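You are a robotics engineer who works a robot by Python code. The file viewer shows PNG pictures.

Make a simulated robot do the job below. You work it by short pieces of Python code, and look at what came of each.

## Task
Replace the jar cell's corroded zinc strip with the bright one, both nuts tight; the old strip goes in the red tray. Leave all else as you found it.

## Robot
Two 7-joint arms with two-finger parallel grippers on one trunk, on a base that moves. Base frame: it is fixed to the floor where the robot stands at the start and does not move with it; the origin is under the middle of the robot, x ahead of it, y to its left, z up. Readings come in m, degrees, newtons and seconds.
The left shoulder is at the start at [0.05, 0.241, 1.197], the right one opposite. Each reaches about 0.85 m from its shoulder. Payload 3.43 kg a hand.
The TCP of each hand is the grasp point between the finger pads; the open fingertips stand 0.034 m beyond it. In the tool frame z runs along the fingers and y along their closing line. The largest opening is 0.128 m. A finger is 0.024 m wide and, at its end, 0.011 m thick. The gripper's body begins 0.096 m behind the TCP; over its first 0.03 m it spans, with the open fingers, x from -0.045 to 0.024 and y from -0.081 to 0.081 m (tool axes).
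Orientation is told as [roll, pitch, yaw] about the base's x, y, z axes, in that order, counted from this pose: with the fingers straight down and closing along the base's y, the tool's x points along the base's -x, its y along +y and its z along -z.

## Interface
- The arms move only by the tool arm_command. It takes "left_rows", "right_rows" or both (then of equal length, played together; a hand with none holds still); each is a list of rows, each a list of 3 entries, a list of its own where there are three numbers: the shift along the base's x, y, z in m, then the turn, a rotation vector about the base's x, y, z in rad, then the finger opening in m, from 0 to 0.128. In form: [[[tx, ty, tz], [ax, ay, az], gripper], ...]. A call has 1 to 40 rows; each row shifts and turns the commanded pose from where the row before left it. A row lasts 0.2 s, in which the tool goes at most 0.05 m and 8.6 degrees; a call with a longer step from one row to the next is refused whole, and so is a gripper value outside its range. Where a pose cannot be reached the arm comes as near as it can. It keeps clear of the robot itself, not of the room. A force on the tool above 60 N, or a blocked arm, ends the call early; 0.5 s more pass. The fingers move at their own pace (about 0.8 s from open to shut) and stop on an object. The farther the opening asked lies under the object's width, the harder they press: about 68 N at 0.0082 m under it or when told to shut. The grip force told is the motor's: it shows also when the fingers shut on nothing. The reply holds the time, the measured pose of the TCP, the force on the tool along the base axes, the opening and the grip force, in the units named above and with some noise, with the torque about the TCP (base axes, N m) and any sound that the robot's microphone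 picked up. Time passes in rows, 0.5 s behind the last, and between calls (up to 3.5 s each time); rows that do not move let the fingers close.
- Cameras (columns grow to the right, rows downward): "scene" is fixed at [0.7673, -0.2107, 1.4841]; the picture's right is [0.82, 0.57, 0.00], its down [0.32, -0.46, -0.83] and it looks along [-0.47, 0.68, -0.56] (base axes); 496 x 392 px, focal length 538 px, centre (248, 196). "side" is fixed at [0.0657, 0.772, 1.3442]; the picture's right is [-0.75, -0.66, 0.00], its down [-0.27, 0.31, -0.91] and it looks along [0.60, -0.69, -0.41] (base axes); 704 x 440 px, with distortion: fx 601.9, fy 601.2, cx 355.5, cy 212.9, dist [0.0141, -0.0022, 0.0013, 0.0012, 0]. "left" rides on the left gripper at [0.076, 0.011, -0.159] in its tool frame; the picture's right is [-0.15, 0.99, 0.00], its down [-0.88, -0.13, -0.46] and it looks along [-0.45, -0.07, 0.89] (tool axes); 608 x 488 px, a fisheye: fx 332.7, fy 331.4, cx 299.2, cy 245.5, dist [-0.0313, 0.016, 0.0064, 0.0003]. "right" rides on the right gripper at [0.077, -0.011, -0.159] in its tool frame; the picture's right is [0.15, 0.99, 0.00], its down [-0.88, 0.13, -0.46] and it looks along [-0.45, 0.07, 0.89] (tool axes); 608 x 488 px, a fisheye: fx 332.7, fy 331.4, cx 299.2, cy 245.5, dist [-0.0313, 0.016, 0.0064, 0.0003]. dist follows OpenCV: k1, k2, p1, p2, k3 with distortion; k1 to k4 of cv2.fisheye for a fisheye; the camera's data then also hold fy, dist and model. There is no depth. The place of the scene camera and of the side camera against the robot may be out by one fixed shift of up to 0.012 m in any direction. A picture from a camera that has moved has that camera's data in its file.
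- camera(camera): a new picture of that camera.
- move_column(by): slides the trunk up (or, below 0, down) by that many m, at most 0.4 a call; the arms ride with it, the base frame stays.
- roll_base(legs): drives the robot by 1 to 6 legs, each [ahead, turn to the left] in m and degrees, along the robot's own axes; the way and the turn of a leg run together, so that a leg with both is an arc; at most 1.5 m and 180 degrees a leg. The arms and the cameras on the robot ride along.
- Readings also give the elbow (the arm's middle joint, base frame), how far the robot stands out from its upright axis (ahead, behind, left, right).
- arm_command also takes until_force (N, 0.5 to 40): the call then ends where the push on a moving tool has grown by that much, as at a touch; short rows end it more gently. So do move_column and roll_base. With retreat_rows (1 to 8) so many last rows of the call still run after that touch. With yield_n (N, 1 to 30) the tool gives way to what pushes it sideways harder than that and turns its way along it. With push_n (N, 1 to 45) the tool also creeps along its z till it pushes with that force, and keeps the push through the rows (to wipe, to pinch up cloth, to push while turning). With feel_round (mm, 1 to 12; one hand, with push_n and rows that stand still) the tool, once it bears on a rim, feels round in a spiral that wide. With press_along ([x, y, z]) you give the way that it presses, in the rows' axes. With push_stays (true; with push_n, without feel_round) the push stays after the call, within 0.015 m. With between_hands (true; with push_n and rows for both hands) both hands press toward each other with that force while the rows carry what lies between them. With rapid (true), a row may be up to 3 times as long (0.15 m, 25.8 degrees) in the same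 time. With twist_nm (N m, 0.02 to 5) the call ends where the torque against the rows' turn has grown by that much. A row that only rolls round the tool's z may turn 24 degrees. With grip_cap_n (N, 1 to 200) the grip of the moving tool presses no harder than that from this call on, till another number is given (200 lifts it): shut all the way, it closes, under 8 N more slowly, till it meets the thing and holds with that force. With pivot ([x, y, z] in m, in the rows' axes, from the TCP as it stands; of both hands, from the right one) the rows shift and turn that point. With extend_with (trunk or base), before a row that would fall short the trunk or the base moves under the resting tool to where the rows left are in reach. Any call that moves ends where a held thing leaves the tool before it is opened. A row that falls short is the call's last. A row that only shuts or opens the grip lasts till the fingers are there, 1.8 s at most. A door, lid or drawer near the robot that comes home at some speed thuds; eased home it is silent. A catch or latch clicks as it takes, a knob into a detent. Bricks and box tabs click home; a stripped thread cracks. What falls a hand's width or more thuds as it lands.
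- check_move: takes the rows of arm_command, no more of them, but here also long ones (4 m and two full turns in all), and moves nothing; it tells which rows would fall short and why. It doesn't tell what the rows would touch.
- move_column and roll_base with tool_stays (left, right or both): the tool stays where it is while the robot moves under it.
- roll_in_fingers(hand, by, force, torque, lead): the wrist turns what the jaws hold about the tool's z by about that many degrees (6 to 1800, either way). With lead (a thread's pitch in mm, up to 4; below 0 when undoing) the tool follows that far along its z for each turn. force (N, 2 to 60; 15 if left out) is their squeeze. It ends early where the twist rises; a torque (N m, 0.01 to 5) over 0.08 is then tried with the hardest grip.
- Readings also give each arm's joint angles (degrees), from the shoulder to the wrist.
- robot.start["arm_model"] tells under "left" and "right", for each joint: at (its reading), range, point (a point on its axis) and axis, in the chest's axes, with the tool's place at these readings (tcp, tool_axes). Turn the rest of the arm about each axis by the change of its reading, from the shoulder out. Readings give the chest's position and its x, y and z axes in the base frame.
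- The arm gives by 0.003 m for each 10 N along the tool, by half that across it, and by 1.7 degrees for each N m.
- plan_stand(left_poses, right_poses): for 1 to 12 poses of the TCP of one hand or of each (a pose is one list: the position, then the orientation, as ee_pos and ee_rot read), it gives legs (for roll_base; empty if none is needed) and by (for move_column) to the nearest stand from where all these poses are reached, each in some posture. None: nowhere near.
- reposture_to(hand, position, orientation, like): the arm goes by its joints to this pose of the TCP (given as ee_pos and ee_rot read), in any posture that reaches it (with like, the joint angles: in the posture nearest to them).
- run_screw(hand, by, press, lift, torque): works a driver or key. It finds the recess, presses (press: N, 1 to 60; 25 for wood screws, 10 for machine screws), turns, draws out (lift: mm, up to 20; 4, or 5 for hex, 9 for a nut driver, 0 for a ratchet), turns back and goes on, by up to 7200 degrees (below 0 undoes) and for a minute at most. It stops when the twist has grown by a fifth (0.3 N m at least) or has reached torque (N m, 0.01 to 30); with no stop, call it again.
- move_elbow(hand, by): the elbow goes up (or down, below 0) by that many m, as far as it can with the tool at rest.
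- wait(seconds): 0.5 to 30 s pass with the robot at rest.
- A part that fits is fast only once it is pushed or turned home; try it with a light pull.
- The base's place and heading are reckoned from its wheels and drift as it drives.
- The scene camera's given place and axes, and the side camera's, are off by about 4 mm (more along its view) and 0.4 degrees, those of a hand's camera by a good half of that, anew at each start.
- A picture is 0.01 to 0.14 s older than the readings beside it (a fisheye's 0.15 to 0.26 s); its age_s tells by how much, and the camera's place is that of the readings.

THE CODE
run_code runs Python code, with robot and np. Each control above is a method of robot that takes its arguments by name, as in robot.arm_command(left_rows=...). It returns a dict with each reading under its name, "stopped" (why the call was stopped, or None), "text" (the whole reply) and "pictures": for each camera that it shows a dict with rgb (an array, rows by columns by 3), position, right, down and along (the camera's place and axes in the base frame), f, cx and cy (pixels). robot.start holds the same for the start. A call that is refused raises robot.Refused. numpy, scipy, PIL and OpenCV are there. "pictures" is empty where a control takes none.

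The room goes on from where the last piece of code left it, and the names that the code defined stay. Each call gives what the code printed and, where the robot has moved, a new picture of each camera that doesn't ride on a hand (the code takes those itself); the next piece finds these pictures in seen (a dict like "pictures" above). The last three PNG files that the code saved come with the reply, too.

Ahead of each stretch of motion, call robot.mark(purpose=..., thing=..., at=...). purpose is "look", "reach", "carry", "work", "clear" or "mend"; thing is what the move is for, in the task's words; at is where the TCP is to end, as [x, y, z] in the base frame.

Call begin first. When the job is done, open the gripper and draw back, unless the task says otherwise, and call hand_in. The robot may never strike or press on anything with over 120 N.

Request:
begin()

```text
The code runs in /workdir/runs/start0.
clock: 0.0
left_ee_pos: [0.2474, 0.3657, 1.1013]
left_ee_rot: [-0.1, 0.0, 0.0]
left_contact_force: [0.2, 0.7, -0.4]
left_torque: [-0.02, 0.0, -0.02]
left_grip_width: 0.1281
left_grip_force: 0.0
left_joint angles: [34.6, 114.6, -11.1, 134.6, 122.3, -93.0, 35.6]
left_elbow: [-0.0054, 0.5266, 1.3104]
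right_ee_pos: [0.3705, 0.0414, 1.1733]
right_ee_rot: [0.2, -0.1, -0.1]
right_contact_force: [-0.5, 0.2, -1.2]
right_torque: [0.0, 0.01, -0.01]
right_grip_width: 0.1281
right_grip_force: 0.1
right_joint angles: [121.5, 5.2, -87.3, 84.9, -59.1, 97.6, -97.5]
right_elbow: [0.3149, -0.2504, 1.3587]
trunk travel left (down, up): [-0.368, 0.033]
robot x, y, heading: [-0.0013, 0.001, -0.0]
stands out: [0.415, 0.28, 0.598, 0.303]
chest position: [0.0002, -0.0, 1.1972]
chest axes: [[1.0, 0.0, 0.0], [0.0, 1.0, 0.0], [0.0, 0.0, 1.0]]
at 0 s; pictures: scene, side
```

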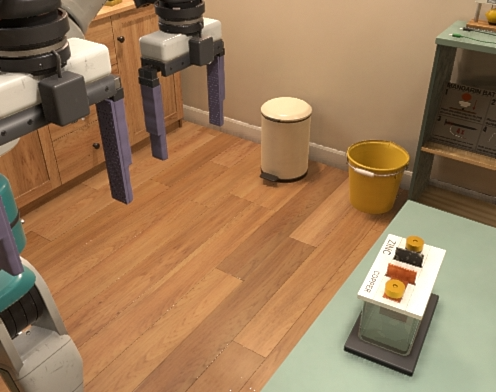

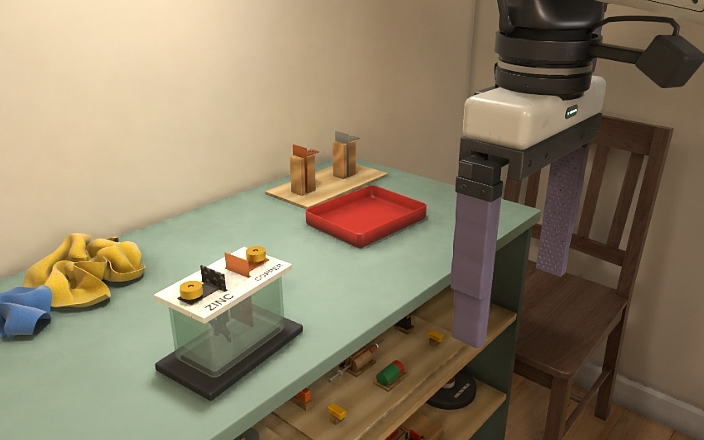

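```python
from PIL import Image
import cv2, json
print(robot.start.keys())
print(robot.start['arm_model'])
P={}
for c in ['scene','side','left','right']:
    r=robot.camera(camera=c)
    p=r['pictures'][c]; P[c]=p
    print(c,{k:v for k,v in p.items() if k!='rgb'})
def sv(im,name,box=None,s=1):
    im=Image.fromarray(np.asarray(im).astype(np.uint8))
    if box: im=im.crop(box)
    if s!=1: im=im.resize((int(im.width*s),int(im.height*s)),Image.LANCZOS)
    im.save(name)
sv(P['scene']['rgb'],'a.png',(330,215,470,385),6)
sv(P['side']['rgb'],'b.png',(140,230,320,410),6)
sv(P['side']['rgb'],'c.png',(250,115,440,255),6)
```

```text
dict_keys(['stopped', 'text', 'clock', 'left_ee_pos', 'left_ee_rot', 'left_contact_force', 'left_torque', 'left_grip_width', 'left_grip_force', 'left_joint angles', 'left_elbow', 'right_ee_pos', 'right_ee_rot', 'right_contact_force', 'right_torque', 'right_grip_width', 'right_grip_force', 'right_joint angles', 'right_elbow', 'trunk travel left (down, up)', 'robot x, y, heading', 'stands out', 'chest position', 'chest axes', 'pictures', 'arm_model'])
{'left': {'at': [34.59, 114.64, -11.11, 134.63, 122.3, -92.98, 35.64], 'range': [[-66.0, 170.0], [-23.0, 147.0], [-147.0, 147.0], [2.0, 144.0], [-164.0, 164.0], [-115.0, 115.0], [-172.0, 172.0]], 'point': [[0.05, 0.1768, 0.0], [0.05, 0.2412, 0.0], [0.028, 0.3257, 0.0319], [-0.0052, 0.5245, 0.1146], [0.0821, 0.4828, 0.1304], [0.2477, 0.3642, 0.1411], [0.2478, 0.3642, 0.0861]], 'axis': [[0.0, -1.0, 0.0], [0.8232, 0.0, 0.5677], [0.2366, -0.909, -0.3432], [0.3477, 0.409, -0.8437], [-0.8119, 0.5814, -0.0527], [-0.5822, -0.813, -0.0008], [-0.0011, -0.0003, 1.0]], 'slides': [False, False, False, False, False, False, False], 'tcp': [0.248, 0.3642, -0.0949], 'tool_axes': [[-1.0, -0.0006, -0.0011], [-0.0006, 1.0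, 0.0003], [0.0011, 0.0003, -1.0]]}, 'right': {'at': [121.47, 5.22, -87.33, 84.86, -59.06, 97.56, -97.48], 'range': [[-66.0, 170.0], [-23.0, 147.0], [-147.0, 147.0], [2.0, 144.0], [-164.0, 164.0], [-115.0, 115.0], [-172.0, 172.0]], 'point': [[0.05, -0.1767, 0.0], [0.05, -0.2411, 0.0], [0.129, -0.2496, 0.0484], [0.3144, -0.2494, 0.1629], [0.3436, -0.1587, 0.1859], [0.3699, 0.0418, 0.2131], [0.3699, 0.0419, 0.1581]], 'axis': [[0.0, -1.0, 0.0], [0.5221, 0.0, -0.8529], [0.8494, -0.0909, 0.5199], [-0.5251, -0.0464, 0.8498], [0.129, 0.9826, 0.1334], [-0.9915, 0.1303, -0.0005], [0.0007, 0.0018, -1.0]], 'slides': [False, False, False, False, False, False, False], 'tcp': [0.3701, 0.0422, -0.0229], 'tool_axes': [[-1.0, 0.0001, -0.0007], [0.0001, 1.0, 0.0018], [0.0007, 0.0018, -1.0]]}}
scene {'position': array([ 0.7673, -0.2107,  1.4841]), 'right': array([0.8217, 0.5699, 0.    ]), 'down': array([ 0.3193, -0.4604, -0.8283]), 'along': array([-0.472 ,  0.6806, -0.5603]), 'f': 538.5, 'cx': 248.0, 'cy': 196.0, 'age_s': 0.018}
side {'position': array([0.0657, 0.772 , 1.3442]), 'right': array([-0.7518, -0.6594,  0.    ]), 'down': array([-0.2681,  0.3057, -0.9136]), 'along': array([ 0.6024, -0.6869, -0.4066]), 'f': 601.9, 'cx': 355.5, 'cy': 212.9, 'fy': 601.2, 'dist': array([ 0.0141, -0.0022,  0.0013,  0.0012,  0.    ]), 'model': 'radial', 'age_s': 0.02}
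left {'position': array([0.1697, 0.3755, 1.2611]), 'right': array([ 1.445e-01,  9.895e-01, -3.000e-04]), 'down': array([ 0.8805, -0.1285,  0.4562]), 'along': array([ 0.4514, -0.0661, -0.8899]), 'f': 332.7, 'cx': 299.2, 'cy': 245.5, 'fy': 331.4, 'dist': array([-0.0313,  0.016 ,  0.0064,  0.0003]), 'model': 'fisheye', 'age_s': 0.222}
right {'position': array([0.2927, 0.0311, 1.3324]), 'right': array([-0.1463,  0.9892,  0.0017]), 'down': array([0.8802, 0.1294, 0.4567]), 'along': array([ 0.4516,  0.0683, -0.8897]), 'f': 332.7, 'cx': 299.2, 'cy': 245.5, 'fy': 331.4, 'dist': array([-0.0313,  0.016 ,  0.0064,  0.0003]), 'model': 'fisheye', 'age_s': 0.229}
at 0 s; pictures: a.png, b.png, c.png
```

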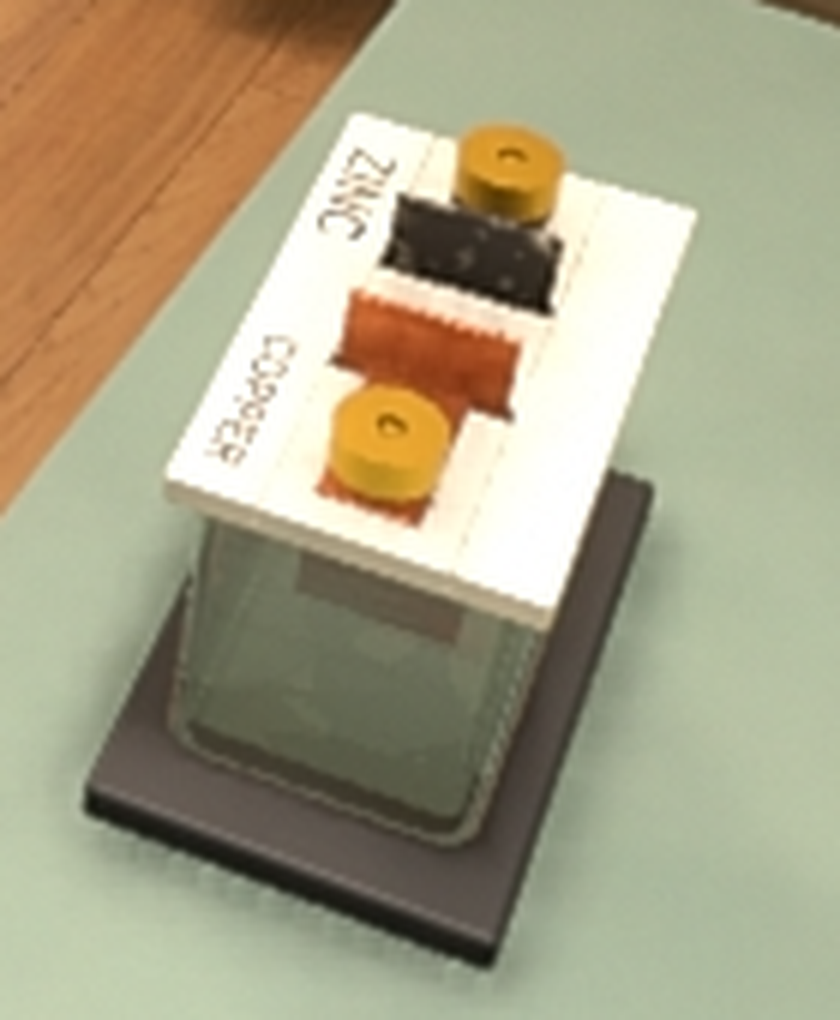

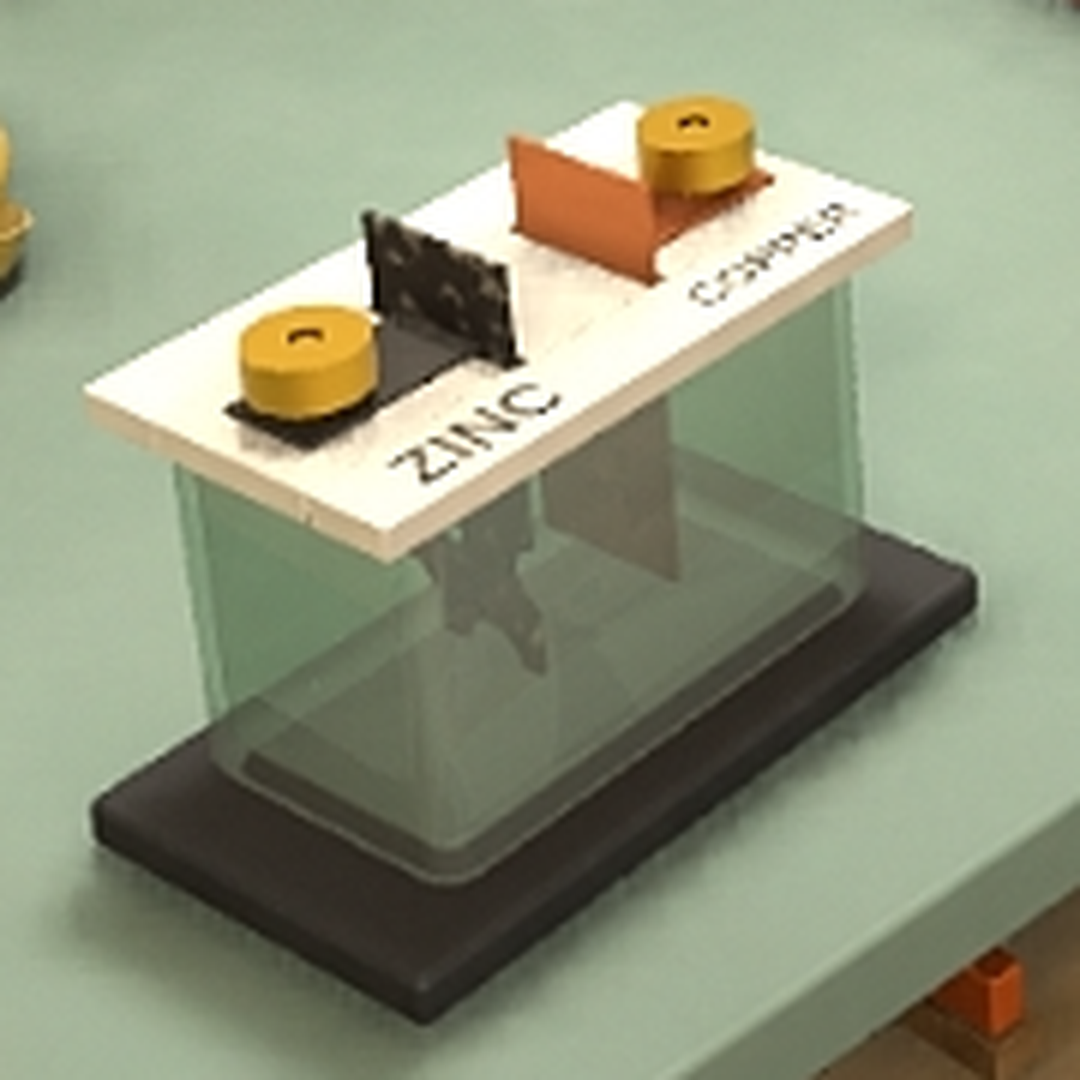

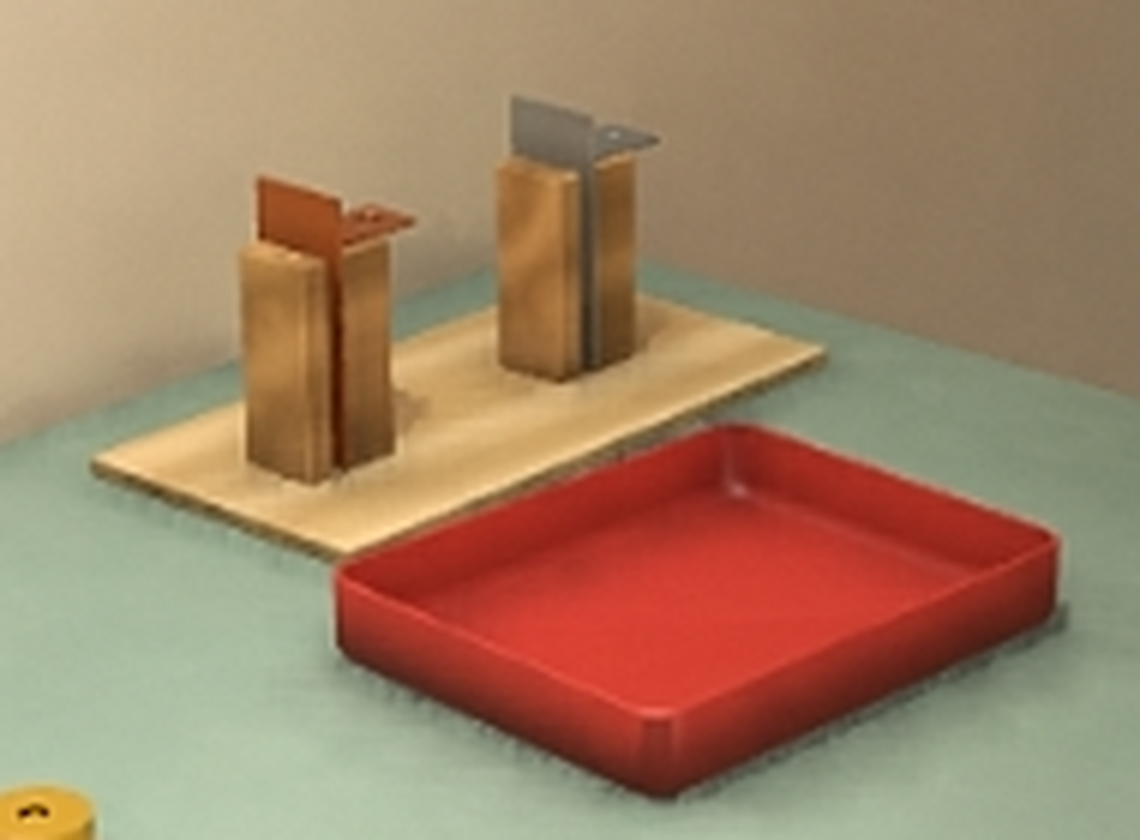

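```python
def ray(p,uv):
    u,v=uv
    fx=p['f'];fy=p.get('fy',fx)
    K=np.array([[fx,0,p['cx']],[0,fy,p['cy']],[0,0,1.]])
    pt=np.array([[[u,v]]],float)
    m=p.get('model')
    if m=='fisheye': x,y=cv2.fisheye.undistortPoints(pt,K,np.array(p['dist'],float)).ravel()
    elif m=='radial': x,y=cv2.undistortPoints(pt,K,np.array(p['dist'],float)).ravel()
    else: x,y=(u-p['cx'])/fx,(v-p['cy'])/fy
    d=x*np.array(p['right'])+y*np.array(p['down'])+np.array(p['along'])
    return np.array(p['position']),d/np.linalg.norm(d)
def proj(p,X):
    X=np.atleast_2d(np.array(X,float))
    R=np.array([p['right'],p['down'],p['along']])
    c=(X-p['position'])@R.T
    fx=p['f'];fy=p.get('fy',fx)
    K=np.array([[fx,0,p['cx']],[0,fy,p['cy']],[0,0,1.]])
    m=p.get('model')
    if m=='fisheye': o=cv2.fisheye.projectPoints(c.reshape(-1,1,3),np.zeros(3),np.zeros(3),K,np.array(p['dist'],float))[0]
    else: o=cv2.projectPoints(c.reshape(-1,1,3),np.zeros(3),np.zeros(3),K,np.array(p['dist'],float) if m else np.zeros(5))[0]
    return o.reshape(-1,2)
def tri(obs):
    A=np.zeros((3,3));b=np.zeros(3);rs=[]
    for p,uv in obs:
        o,d=ray(p,uv);M=np.eye(3)-np.outer(d,d);A+=M;b+=M@o;rs.append((o,M))
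    X=np.linalg.solve(A,b)
    return X,[round(float(np.linalg.norm(M@(X-o))),4) for o,M in rs]
def onz(p,uv,z):
    o,d=ray(p,uv);return o+d*(z-o[2])/d[2]
def cp(box,s,x,y): return (box[0]+x/s-0.5,box[1]+y/s-0.5)
np.set_printoptions(precision=4,suppress=True)
A=lambda x,y:cp((330,215),6,x,y)
B=lambda x,y:cp((140,230),6,x,y)
C=lambda x,y:cp((250,115),6,x,y)
for n,a,b in [('nutZ',(512,154),(306,336)),('nutC',(392,423),(694,121)),('lid z near',(354,114),(387,531)),('lid z far',(697,208),(83,389)),('lid c near',(166,477),(913,207)),('lid c far',(549,607),(626,100)),
  ('zn top near',(398,196),(508,266)),('zn top far',(562,236),(364,212)),('cu top near',(351,290),(650,185)),('cu top far',(521,340),(510,135)),('base c near',(86,790),(977,572))]:
    print(n,*tri([(P['scene'],A(*a)),(P['side'],B(*b))]))
sv(P['left']['rgb'],'a.png',s=2);sv(P['right']['rgb'],'b.png',s=2);sv(P['side']['rgb'],'c.png',s=2)
```

```text
nutZ [0.6133 0.4426 0.9814] [0.0019, 0.0019]
nutC [0.6256 0.3347 0.9819] [0.0019, 0.0019]
lid z near [0.5683 0.4582 0.964 ] [0.0018, 0.0018]
lid z far [0.654  0.4688 0.9653] [0.0021, 0.0021]
lid c near [0.5853 0.3085 0.9642] [0.0018, 0.0018]
lid c far [0.6707 0.3181 0.9654] [0.0017, 0.0017]
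zn top near [0.5981 0.4051 0.9865] [0.0018, 0.0018]
zn top far [0.6361 0.4118 0.9876] [0.0016, 0.0016]
cu top near [0.6023 0.3656 0.9871] [0.0019, 0.0019]
cu top far [0.6411 0.3712 0.9875] [0.0016, 0.0016]
base c near [0.5811 0.2983 0.866 ] [0.0019, 0.0019]
at 0 s; pictures: a.png, b.png, c.png
```

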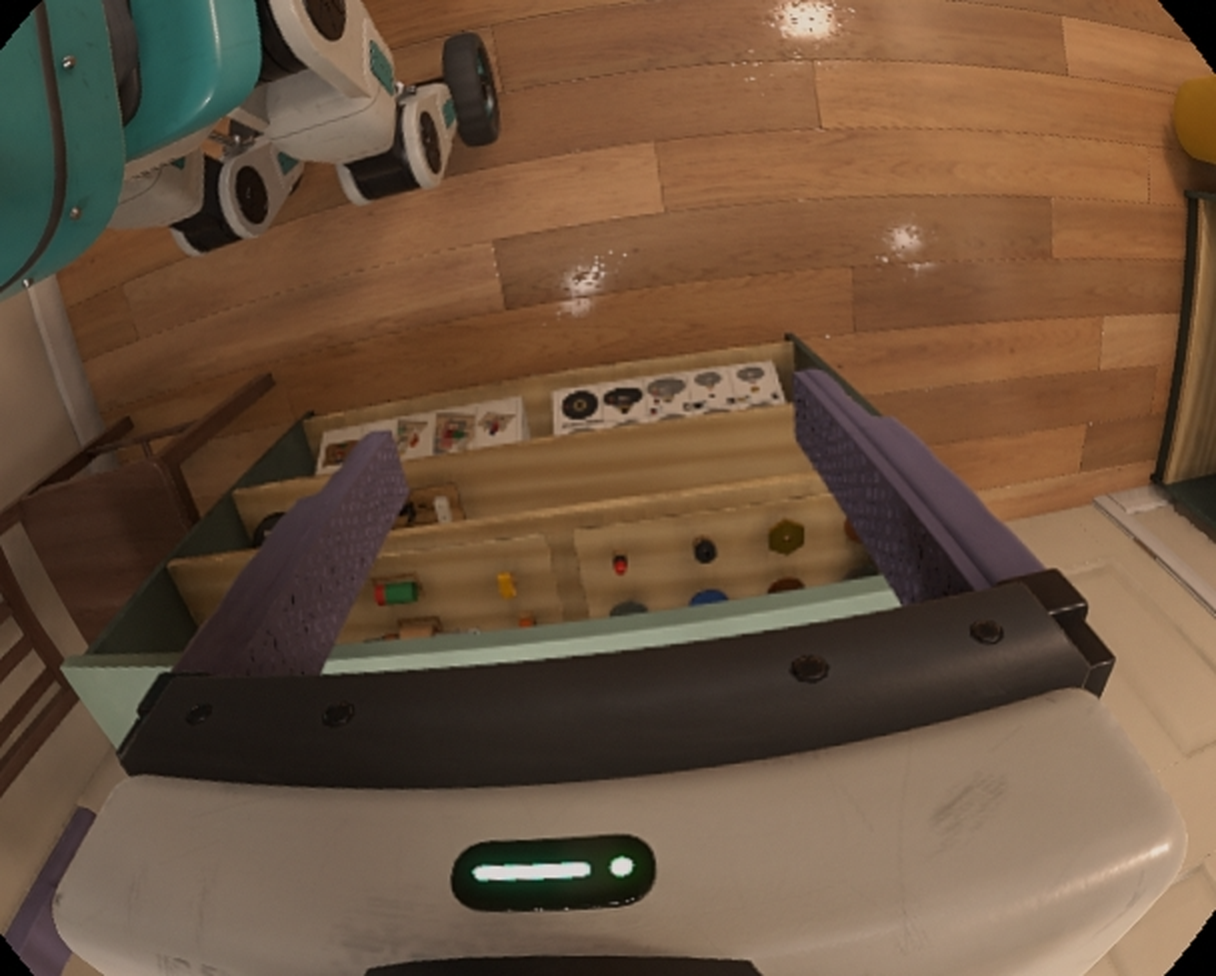

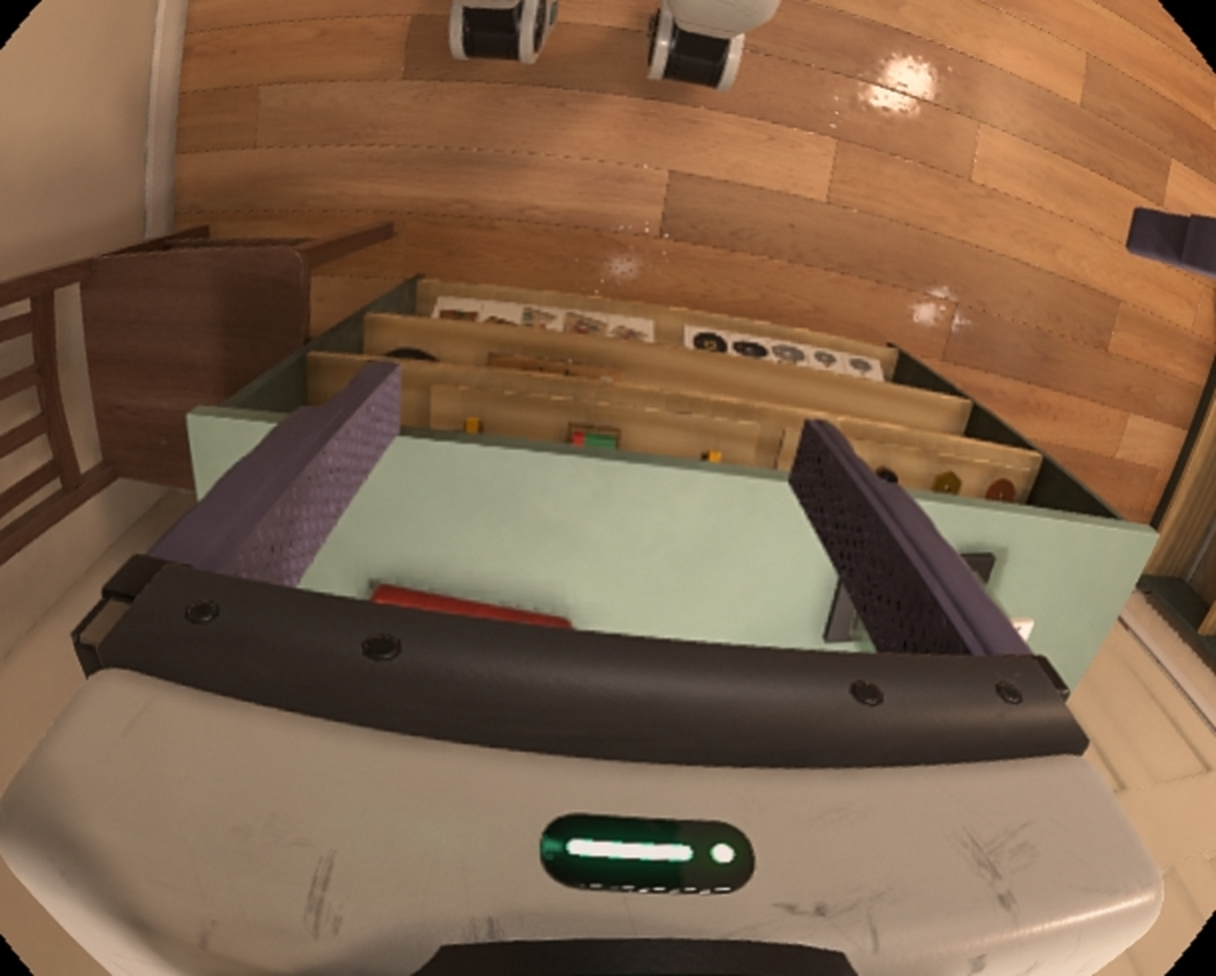

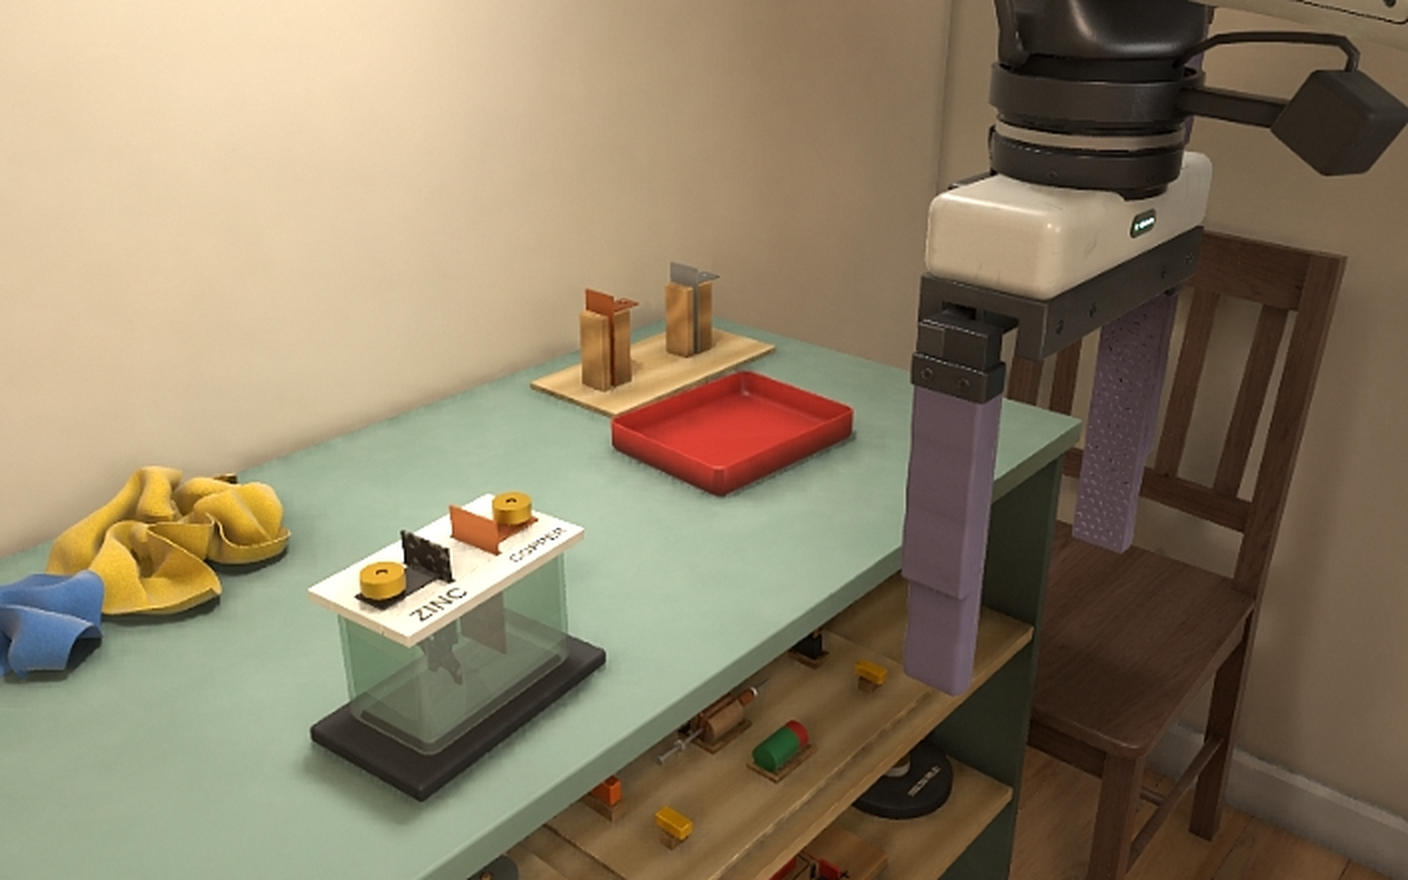

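```python
print(tri([(P['scene'],A(86,813)),(P['side'],B(977,607))]))
zt=0.857
S=P['side']
for n,uv,z in [('rack',C(92,470),zt),('rack',C(340,562),zt),('rack',C(827,360),zt),('cu post',C(315,484),zt+.006),('cu post',C(248,462),zt+.006),('cu post',C(395,452),zt+.006),('zn post',C(565,381),zt+.006),('zn post',C(500,364),zt+.006),('zn post',C(636,355),zt+.006),('zn strip bottom',C(592,370),zt+.006),
 ('tray',C(338,650),zt),('tray',C(660,800),zt),('tray',C(1058,610),zt),
 ('edge',(541,210),zt),('edge',(209,439),zt),('back',(0,279),zt),('back',(264,183),zt),('corner',(358,160),zt),('cloth',(110,300),zt),('cloth',(145,277),zt),('cloth',(50,322),zt)]:
    print(n,onz(S,uv,z))
X=onz(S,C(592,370),zt+.006)
for z in np.arange(0.95,0.99,0.005): print(z,onz(S,C(592,116),z),onz(S,C(511,95),z),onz(S,C(614,134),z-.017))
```

```text
(array([0.5812, 0.2992, 0.8569]), [0.0023, 0.0023])
rack [ 1.0045 -0.0024  0.857 ]
rack [ 0.8783 -0.0029  0.857 ]
rack [ 0.8768 -0.2651  0.857 ]
cu post [ 0.924  -0.0358  0.863 ]
cu post [ 0.9569 -0.0345  0.863 ]
cu post [ 0.9242 -0.0758  0.863 ]
zn post [ 0.9269 -0.1694  0.863 ]
zn post [ 0.9579 -0.1667  0.863 ]
zn post [ 0.9254 -0.2083  0.863 ]
zn strip bottom [ 0.9272 -0.1849  0.863 ]
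tray [0.8283 0.0471 0.857 ]
tray [0.6824 0.0581 0.857 ]
tray [ 0.6732 -0.1304  0.857 ]
edge [ 0.5171 -0.3078  0.857 ]
edge [0.511  0.5038 0.857 ]
back [1.0434 0.5168 0.857 ]
back [ 1.0506 -0.04    0.857 ]
corner [ 0.996  -0.2982  0.857 ]
cloth [0.8528 0.4334 0.857 ]
cloth [0.8749 0.3619 0.857 ]
cloth [0.8624 0.5181 0.857 ]
0.95 [ 0.956  -0.2177  0.95  ] [ 0.9987 -0.2182  0.95  ] [ 0.9714 -0.2477  0.933 ]
0.955 [ 0.9447 -0.2051  0.955 ] [ 0.9869 -0.2056  0.955 ] [ 0.9604 -0.2353  0.938 ]
0.96 [ 0.9334 -0.1926  0.96  ] [ 0.975  -0.1931  0.96  ] [ 0.9494 -0.2229  0.943 ]
0.965 [ 0.9221 -0.18    0.965 ] [ 0.9632 -0.1805  0.965 ] [ 0.9384 -0.2105  0.948 ]
0.97 [ 0.9108 -0.1675  0.97  ] [ 0.9514 -0.1679  0.97  ] [ 0.9274 -0.1981  0.953 ]
0.975 [ 0.8995 -0.1549  0.975 ] [ 0.9395 -0.1554  0.975 ] [ 0.9164 -0.1857  0.958 ]
0.98 [ 0.8882 -0.1424  0.98  ] [ 0.9277 -0.1428  0.98  ] [ 0.9054 -0.1733  0.963 ]
0.985 [ 0.8769 -0.1298  0.985 ] [ 0.9159 -0.1303  0.985 ] [ 0.8944 -0.1609  0.968 ]
0.99 [ 0.8656 -0.1173  0.99  ] [ 0.904  -0.1177  0.99  ] [ 0.8833 -0.1485  0.973 ]
at 0 s; pictures: none, as the robot has not moved
```

```python
for z in [0,0.07]:
    print(onz(P['right'],(250,31),z),onz(P['right'],(345,44),z),onz(P['left'],(190,101),z),onz(P['left'],(100,127),z),onz(P['left'],(240,73),z))
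print('bench foot',onz(P['right'],(209,138),0),onz(P['right'],(446,172),0),onz(P['left'],(155,207),0),onz(P['left'],(394,167),0))
for t in [0,-15,-30,-45]:
    for h in ['left','right']:
        r=robot.plan_stand(**{h+'_poses':[[0.946,-0.185,0.98,0,t,0]]})
        print(t,h,r['text'])
r=robot.plan_stand(left_poses=[[0.613,0.443,1.0,0,0,90]]);print(r['text'])
r=robot.plan_stand(left_poses=[[0.613,0.443,1.0,0,0,90]],right_poses=[[0.617,0.408,1.0,0,0,0]]);print(r['text'])
```

```text
[ 0.0746 -0.1904  0.    ] [0.0764 0.1798 0.    ] [ 0.132  -0.0414  0.    ] [ 0.1253 -0.4734  0.    ] [0.0678 0.1695 0.    ]
[ 0.0861 -0.1787  0.07  ] [0.0878 0.172  0.07  ] [ 0.1341 -0.0183  0.07  ] [ 0.1278 -0.4263  0.07  ] [0.0734 0.1809 0.07  ]
bench foot [ 0.5321 -0.3039  0.    ] [0.5141 0.719  0.    ] [ 0.5336 -0.3079  0.    ] [0.5154 0.7057 0.    ]
0 left legs: [[0.0, -33.7], [0.2704, 0.0], [0.0, -26.3]]
by: 0.0
0 right legs: [[0.0, -18.4], [0.2372, 0.0], [0.0, 78.4]]
by: 0.0
-15 left legs: [[0.0, -18.4], [0.2372, 0.0], [0.0, -41.6]]
by: 0.0
-15 right legs: [[0.225, 0.0], [0.0, 30.0]]
by: 0.0
-30 left legs: [[0.0, -33.7], [0.2704, 0.0], [0.0, 3.7]]
by: 0.0
-30 right legs: [[0.225, 0.0], [0.0, 15.0]]
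by: 0.0
-45 left legs: [[0.0, -18.4], [0.2372, 0.0], [0.0, -11.6]]
by: 0.0
-45 right legs: [[0.225, 0.0], [0.0, 15.0]]
by: 0.0
legs: [[0.15, 0.0]]
by: 0.0
legs: [[0.0, 63.4], [0.3354, 0.0], [0.0, -48.4]]
by: 0.0
at 0 s; pictures: scene, side
```

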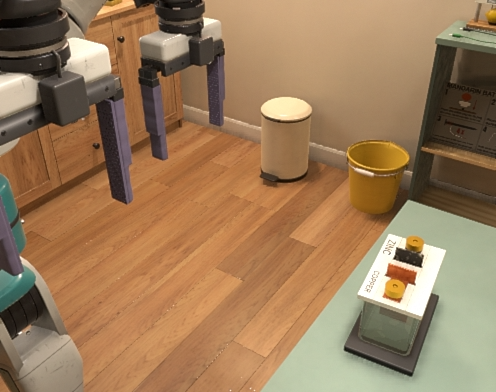

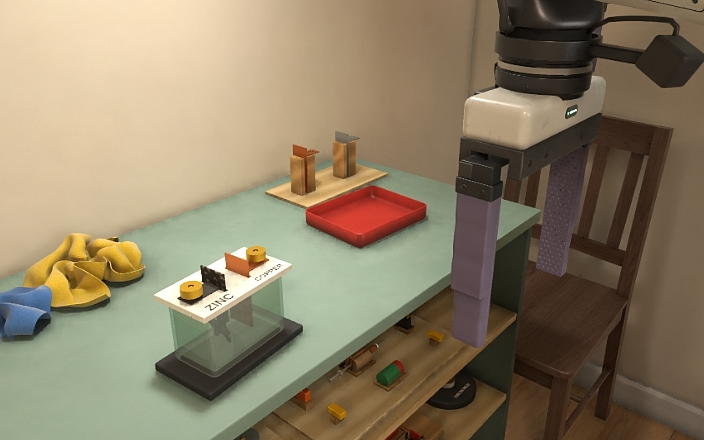

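```python
from scipy.spatial.transform import Rotation as Rot
from scipy.optimize import least_squares
print('knees',tri([(P['right'],(345,44)),(P['left'],(194,99))]),tri([(P['right'],(250,31)),(P['left'],(105,126))]))
AM=robot.start['arm_model']
R0=np.diag([-1.,1,-1])
def Rof(rpy): return Rot.from_euler('xyz',rpy,degrees=True).as_matrix()@R0
def rpyof(R): return Rot.from_matrix(R@R0.T).as_euler('xyz',degrees=True)
def fk(h,q):
    m=AM[h];R=np.eye(3);t=np.zeros(3);pts=[]
    for i in range(7):
        a=np.array(m['axis'][i]);a/=np.linalg.norm(a);p=np.array(m['point'][i])
        pts.append(R@p+t)
        Ri=Rot.from_rotvec(a*np.radians(q[i]-m['at'][i])).as_matrix()
        t=R@(p-Ri@p)+t;R=R@Ri
    return R@np.array(m['tcp'])+t,R@np.array(m['tool_axes']).T,np.array(pts)
def ik(h,pos,R,q0,stand,cz=1.197):
    Rb=Rot.from_euler('z',stand[2],degrees=True).as_matrix();tb=np.array([stand[0],stand[1],cz])
    pl=Rb.T@(np.array(pos)-tb);Rl=Rb.T@R
    rg=np.array(AM[h]['range'])
    def f(q):
        p,Rr,_=fk(h,q)
        return np.r_[(p-pl)*100,Rot.from_matrix(Rr@Rl.T).as_rotvec()*30,(q-q0)*0.002]
    s=least_squares(f,np.clip(q0,rg[:,0]+.1,rg[:,1]-.1),bounds=(rg[:,0],rg[:,1]))
    pts=fk(h,s.x)[2]@Rb.T+tb
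    return s.x,np.linalg.norm(s.fun[:6]),pts
for th,x in [(35,0.23),(38,0.228),(42,0.22)]:
    st=(x,x*np.tan(np.radians(th/2)),th);print(st)
    q=np.array(AM['left']['at'])
    for pos,rpy in [([0.613,0.443,1.003],[0,0,-83.5]),([0.6256,0.335,1.003],[0,0,-83.5])]:
        q,e,pts=ik('left',pos,Rof(rpy),q,st);print(' L',q.round(),round(e,3),pts[3])
    q=np.array(AM['right']['at'])
    for pos,rpy in [([0.617,0.408,1.005],[0,0,6.5]),([0.617,0.408,1.11],[0,0,6.5]),([0.75,0.02,0.925],[-56,0,0]),([0.946,-0.185,1.08],[0,0,0]),([0.946,-0.185,0.98],[0,0,0]),([0.78,0.1,1.11],[0,0,-90]),([0.617,0.408,1.11],[0,0,-173.5]),([0.617,0.408,1.005],[0,0,-173.5])]:
        q,e,pts=ik('right',pos,Rof(rpy),q,st);print(' R',q.round(),round(e,3),pts[3])
```

```text
knees (array([0.148 , 0.1262, 0.4691]), [0.0047, 0.0047]) (array([ 0.1523, -0.1064,  0.5174]), [0.0071, 0.0071])
(0.23, np.float64(0.0725187214421662), 35)
 L [-66. 147.  67.  97. 109. -71. -61.] 7.05 [0.2492 0.5677 1.2995]
 L [-66. 147.  71. 108. 107. -66. -48.] 11.64 [0.2492 0.5672 1.3009]
 R [ 103.   -4. -103.   60.  -71.   85.  -90.] 0.001 [0.6331 0.1086 1.2633]
 R [112.  -6. -98.  52. -66.  95. -94.] 0.0 [0.6129 0.1096 1.3095]
 R [ 100.   24. -134.   83.  -77.  108.  -94.] 0.001 [ 0.7085 -0.0224  1.2359]
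 R [ 127.   69. -122.   56.  -81.   99. -160.] 0.001 [ 0.6607 -0.2655  1.2652]
 R [ 117.   72. -125.   62.  -79.   85. -159.] 0.0 [ 0.6599 -0.2756  1.2357]
 R [ 139.   45. -133.   94.  -58.   85.  -20.] 0.002 [ 0.6602 -0.1752  1.3623]
 R [ 127.  -13. -131.   52.  -31.   83.   75.] 0.001 [0.5621 0.1132 1.3681]
 R [ 120.  -13. -135.   60.  -34.   69.   78.] 0.0 [0.5782 0.125  1.3348]
(0.228, np.float64(0.07850669583004369), 38)
 L [-66. 147.  68.  99. 108. -68. -61.] 9.302 [0.2213 0.5739 1.2998]
 L [-66. 147.  72. 110. 106. -64. -49.] 13.814 [0.2213 0.5734 1.3011]
 R [ 104.    2. -104.   67.  -72.   84.  -86.] 0.0 [0.6503 0.1104 1.2678]
 R [113.   1. -99.  60. -66.  95. -90.] 0.0 [0.6319 0.1094 1.3139]
 R [ 101.   29. -135.   88.  -78.  108.  -92.] 0.001 [ 0.7182 -0.0223  1.238 ]
 R [ 130.   74. -121.   58.  -86.  102. -161.] 0.001 [ 0.6621 -0.2616  1.2532]
 R [ 120.   78. -126.   63.  -82.   88. -159.] 0.0 [ 0.6585 -0.2725  1.2263]
 R [ 140.   52. -131.   97.  -62.   89.  -18.] 0.002 [ 0.671  -0.1801  1.3436]
 R [ 129.   -7. -129.   60.  -34.   81.   78.] 0.001 [0.579  0.1115 1.3785]
 R [ 121.   -7. -134.   67.  -38.   67.   82.] 0.0 [0.5952 0.1262 1.3437]
(0.22, np.float64(0.08445008770779147), 42)
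 L [-66. 147.  69. 101. 107. -65. -62.] 12.631 [0.1788 0.578  1.3002]
 L [-66. 147.  72. 112. 106. -61. -51.] 16.966 [0.1788 0.5776 1.3014]
 R [ 105.   10. -104.   74.  -73.   83.  -84.] 0.0 [0.6649 0.1128 1.2711]
 R [113.   8. -99.  67. -67.  94. -87.] 0.0 [0.648  0.1104 1.3168]
 R [ 102.   37. -136.   92.  -80.  108.  -91.] 0.001 [ 0.7241 -0.023   1.2379]
 R [ 133.   81. -119.   57.  -92.  105. -163.] 0.001 [ 0.663  -0.2487  1.2368]
 R [ 124.   85. -125.   63.  -87.   91. -161.] 0.0 [ 0.6553 -0.2618  1.2115]
 R [ 140.   61. -127.  100.  -67.   95.  -16.] 0.002 [ 0.6801 -0.1816  1.3136]
 R [ 129.    2. -126.   67.  -41.   80.   83.] 0.001 [0.6011 0.1098 1.3811]
 R [ 121.    2. -131.   74.  -45.   67.   86.] 0.0 [0.6175 0.1259 1.3449]
at 0 s; pictures: none, as the robot has not moved
```

```python
from scipy.spatial.transform import Slerp
def ikpath(h,q,st,wps,n=12):
    Rb=Rot.from_euler('z',st[2],degrees=True).as_matrix();tb=np.array([st[0],st[1],1.197])
    for pos,rpy in wps:
        p,R,_=fk(h,q);p=Rb@p+tb;R=Rb@R
        sl=Slerp([0,1],Rot.from_matrix([R,Rof(rpy)]))
        for s in np.linspace(0,1,n)[1:]:
            q,e,pts=ik(h,p+(np.array(pos)-p)*s,sl(s).as_matrix(),q,st)
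        print(h,pos,rpy,q.round(),round(e,3),pts[3])
    return q
st=(0.23,0.077,37)
for yaw in [96.5,6.5,-83.5]:
    ikpath('left',np.array(AM['left']['at']),st,[([0.613,0.443,1.08],[0,0,yaw]),([0.613,0.443,1.003],[0,0,yaw]),([0.6256,0.335,1.003],[0,0,yaw])])
```

```text
left [0.613, 0.443, 1.08] [0, 0, 96.5] [-66. 147.  78.  94. 109. -81. 119.] 8.002 [0.2318 0.5712 1.3033]
left [0.613, 0.443, 1.003] [0, 0, 96.5] [-66. 147.  67.  98. 108. -69. 119.] 8.459 [0.2319 0.5725 1.2998]
left [0.6256, 0.335, 1.003] [0, 0, 96.5] [-66. 147.  71. 110. 106. -65. 132.] 13.015 [0.232  0.572  1.3011]
left [0.613, 0.443, 1.08] [0, 0, 6.5] [-66. 147.  78.  94. 109. -81.  29.] 8.004 [0.2318 0.5712 1.3033]
left [0.613, 0.443, 1.003] [0, 0, 6.5] [-66. 147.  67.  98. 108. -69.  29.] 8.461 [0.2319 0.5725 1.2998]
left [0.6256, 0.335, 1.003] [0, 0, 6.5] [-66. 147.  71. 110. 106. -65.  42.] 13.016 [0.232  0.572  1.3011]
left [0.613, 0.443, 1.08] [0, 0, -83.5] [-66. 147.  78.  94. 109. -81. -61.] 8.01 [0.2318 0.5712 1.3033]
left [0.613, 0.443, 1.003] [0, 0, -83.5] [-66. 147.  67.  98. 108. -69. -61.] 8.466 [0.2319 0.5725 1.2998]
left [0.6256, 0.335, 1.003] [0, 0, -83.5] [-66. 147.  71. 110. 106. -65. -48.] 13.021 [0.232  0.572  1.3011]
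at 0 s; pictures: none, as the robot has not moved
```

```python
robot.mark(purpose='reach',thing='nut on the zinc strip',at=[0.613,0.443,1.003])
r=robot.roll_base(legs=[[0.246,37]])
print(r['text']);last=r
```

```text
clock: 2.5
left_ee_pos: [0.2085, 0.5171, 1.1017]
left_ee_rot: [-0.1, -0.1, 37.1]
left_contact_force: [-0.7, -0.4, -0.3]
left_torque: [0.01, -0.05, 0.03]
left_grip_width: 0.1281
left_grip_force: 0.1
left_joint angles: [34.4, 114.6, -10.8, 134.6, 122.3, -93.0, 35.7]
left_elbow: [-0.0906, 0.4943, 1.3109]
right_ee_pos: [0.4999, 0.3347, 1.1736]
right_ee_rot: [0.1, 0.0, 37.2]
right_contact_force: [-0.5, 0.0, 0.3]
right_torque: [0.01, 0.02, 0.03]
right_grip_width: 0.1281
right_grip_force: 0.0
right_joint angles: [121.4, 5.2, -87.3, 84.8, -59.1, 97.6, -97.5]
right_elbow: [0.6321, 0.0688, 1.3583]
trunk travel left (down, up): [-0.368, 0.033]
robot x, y, heading: [0.2306, 0.0779, 36.9]
stands out: [0.416, 0.28, 0.598, 0.303]
chest position: [0.229, 0.0787, 1.1958]
chest axes: [[0.7976, 0.6032, -0.0004], [-0.6032, 0.7976, -0.0001], [0.0002, 0.0003, 1.0]]
at 2 s; pictures: scene, side
```

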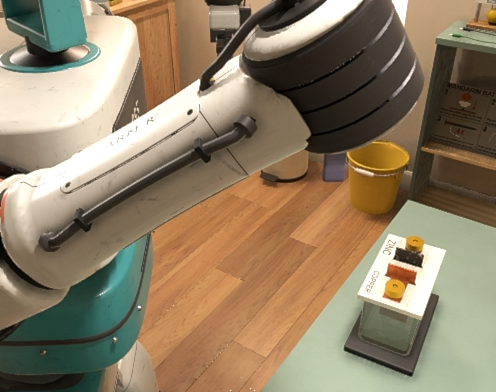

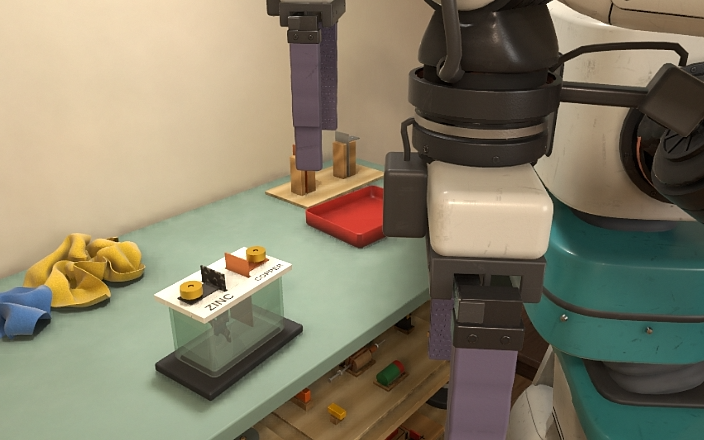

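```python
def cam(c):
    r=robot.camera(camera=c);p=r['pictures'][c];p['state']={k:v for k,v in r.items() if k not in('pictures','text')};return p
pr0=cam('right');print(pr0['state'].keys())
def pose(h,r=None):
    r=r or last
    return np.array(r[h+'_ee_pos'],float),Rof(r[h+'_ee_rot']),float(r[h+'_grip_width'])
from scipy.ndimage import gaussian_filter1d
def path(start,wps,v=0.035,w=7.0,n=None,sm=0.06,ease=True):
    # start=(p,R,g); wps list of (p,R,g); returns rows along a rounded polyline
    pts=[start]+[(np.array(p,float),R,g) for p,R,g in wps]
    L=[max(np.linalg.norm(b[0]-a[0])/v,np.degrees(Rot.from_matrix(b[1]@a[1].T).magnitude())/w,1e-3) for a,b in zip(pts,pts[1:])]
    T=np.r_[0,np.cumsum(L)]
    if n is None: n=int(np.ceil(T[-1]))+(2 if ease else 0)
    sp=np.ones(n)
    if ease and n>=5: sp[0]=sp[-1]=0.35;sp[1]=sp[-2]=0.75
    s=np.r_[0,np.cumsum(sp)];s=s/s[-1]*T[-1];s[-1]=T[-1]
    tt=np.linspace(0,T[-1],401);Pp=np.array([np.interp(tt,T,[p[0][k] for p in pts]) for k in range(3)]).T
    if sm>0:
        ext=np.r_[2*Pp[0]-Pp[:0:-1],Pp,2*Pp[-1]-Pp[-2::-1]]
        Pp=gaussian_filter1d(ext,sm*400,axis=0)[400:801]
    ps=np.array([np.interp(s,tt,Pp[:,k]) for k in range(3)]).T
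    Rs=Slerp(T,Rot.from_matrix([p[1] for p in pts]))(np.clip(s,0,T[-1]))
    gs=np.interp(s,T,[p[2] for p in pts])
    return [[(ps[i+1]-ps[i]).tolist(),(Rs[i+1]*Rs[i].inv()).as_rotvec().tolist(),float(np.clip(gs[i+1],0,0.128))] for i in range(n)]
def show(r,hs=('left','right')):
    print('t',r['clock'],'stopped',r['stopped'])
    for h in hs: print(h,r[h+'_ee_pos'],r[h+'_ee_rot'],'F',r[h+'_contact_force'],'T',r[h+'_torque'],'w',r[h+'_grip_width'],'gf',r[h+'_grip_force'],'q',r[h+'_joint angles'])
    known=('clock','left_','right_','trunk','robot x','stands','chest')
    for l in r['text'].split('\n'):
        if not l.startswith(known) or 'mean' in l: print('  >',l)
def go(**k):
    global last
    last=robot.arm_command(**k);show(last,[h for h in('left','right') if h+'_rows' in k]);return last
Lr=path(pose('left'),[([0.613,0.443,1.075],Rof([0,0,-83.5]),0.045)],n=20)
Rr=path(pose('right'),[([0.59,0.16,1.08],Rof([0,0,6.5]),0.03)],n=10);Rr+=[[[0,0,0],[0,0,0],0.03]]*10
print(robot.check_move(left_rows=Lr,right_rows=Rr)['text'])
sv(pr0['rgb'],'a.png',s=2)
```

```text
dict_keys(['stopped', 'taken'])
left hand would fall short: row 15, 16, 17, 18, 19, 20 (row 15: joint 1, 2 at its end (1 is at the shoulder); short by 0.012 m and 3.0 degrees; another posture of the arm reaches the last pose; with extend_with the robot looks for a place from which the rows are in reach)
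at 2 s; pictures: scene, side, a.png
```

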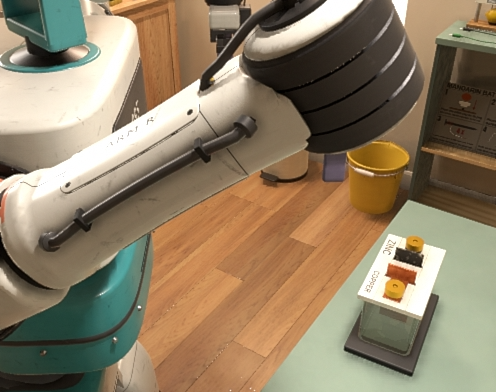

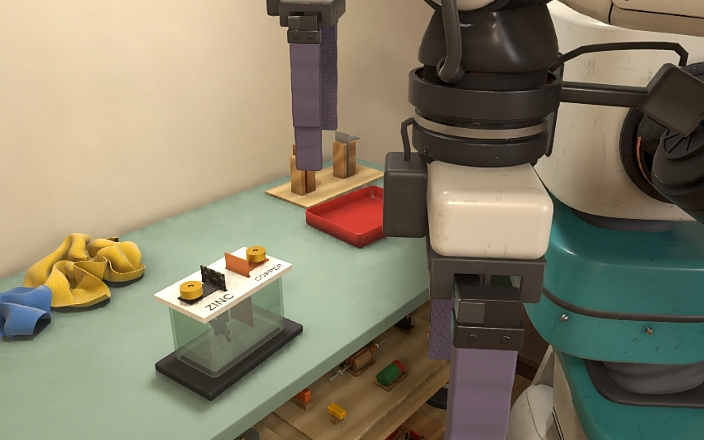

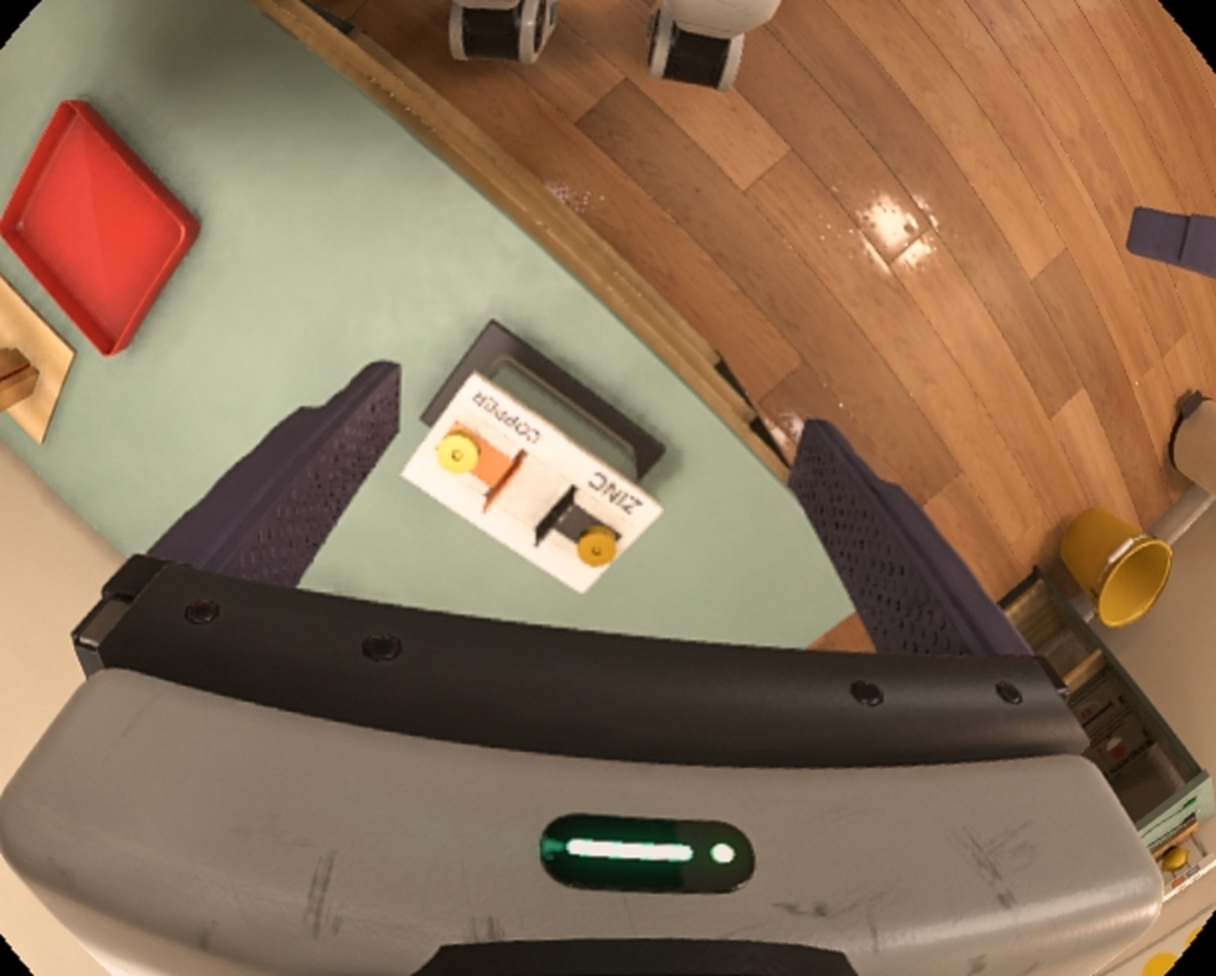

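```python
st=(0.229,0.0787,37.1)
rng=np.random.default_rng(0)
for q0 in [[110,50,-110,70,110,-85,-60],[110,50,110,70,110,-85,-60],[110,50,110,70,-110,-85,-60],[70,60,-60,70,110,-85,-60],[70,60,60,70,110,-85,-60],[40,50,-30,70,110,-85,-60]]:
    q,e,pts=ik('left',[0.613,0.443,1.09],Rof([0,0,-83.5]),np.array(q0,float),st);print(q.round(),round(e,3),pts[3])
sv(pr0['rgb'],'a.png',(190,150,345,305),7)
```

```text
[ 113.   13. -103.   69.  113.  -91.  -67.] 0.0 [0.3208 0.512  1.3112]
[109. -23. 147.  12.  39. 106.  76.] 6.805 [0.4127 0.3808 1.2769]
[ 109.  -23.  147.   12. -141. -106. -104.] 6.811 [0.4127 0.3808 1.277 ]
[  98.   13.  -78.   69.   92. -106.  -63.] 0.001 [0.3355 0.5233 1.2429]
[  89.   10.  -63.   69.   79. -115.  -64.] 0.002 [0.3485 0.5151 1.2028]
[  89.   10.  -63.   69.   79. -115.  -64.] 0.001 [0.3484 0.5152 1.2029]
at 2 s; pictures: a.png
```

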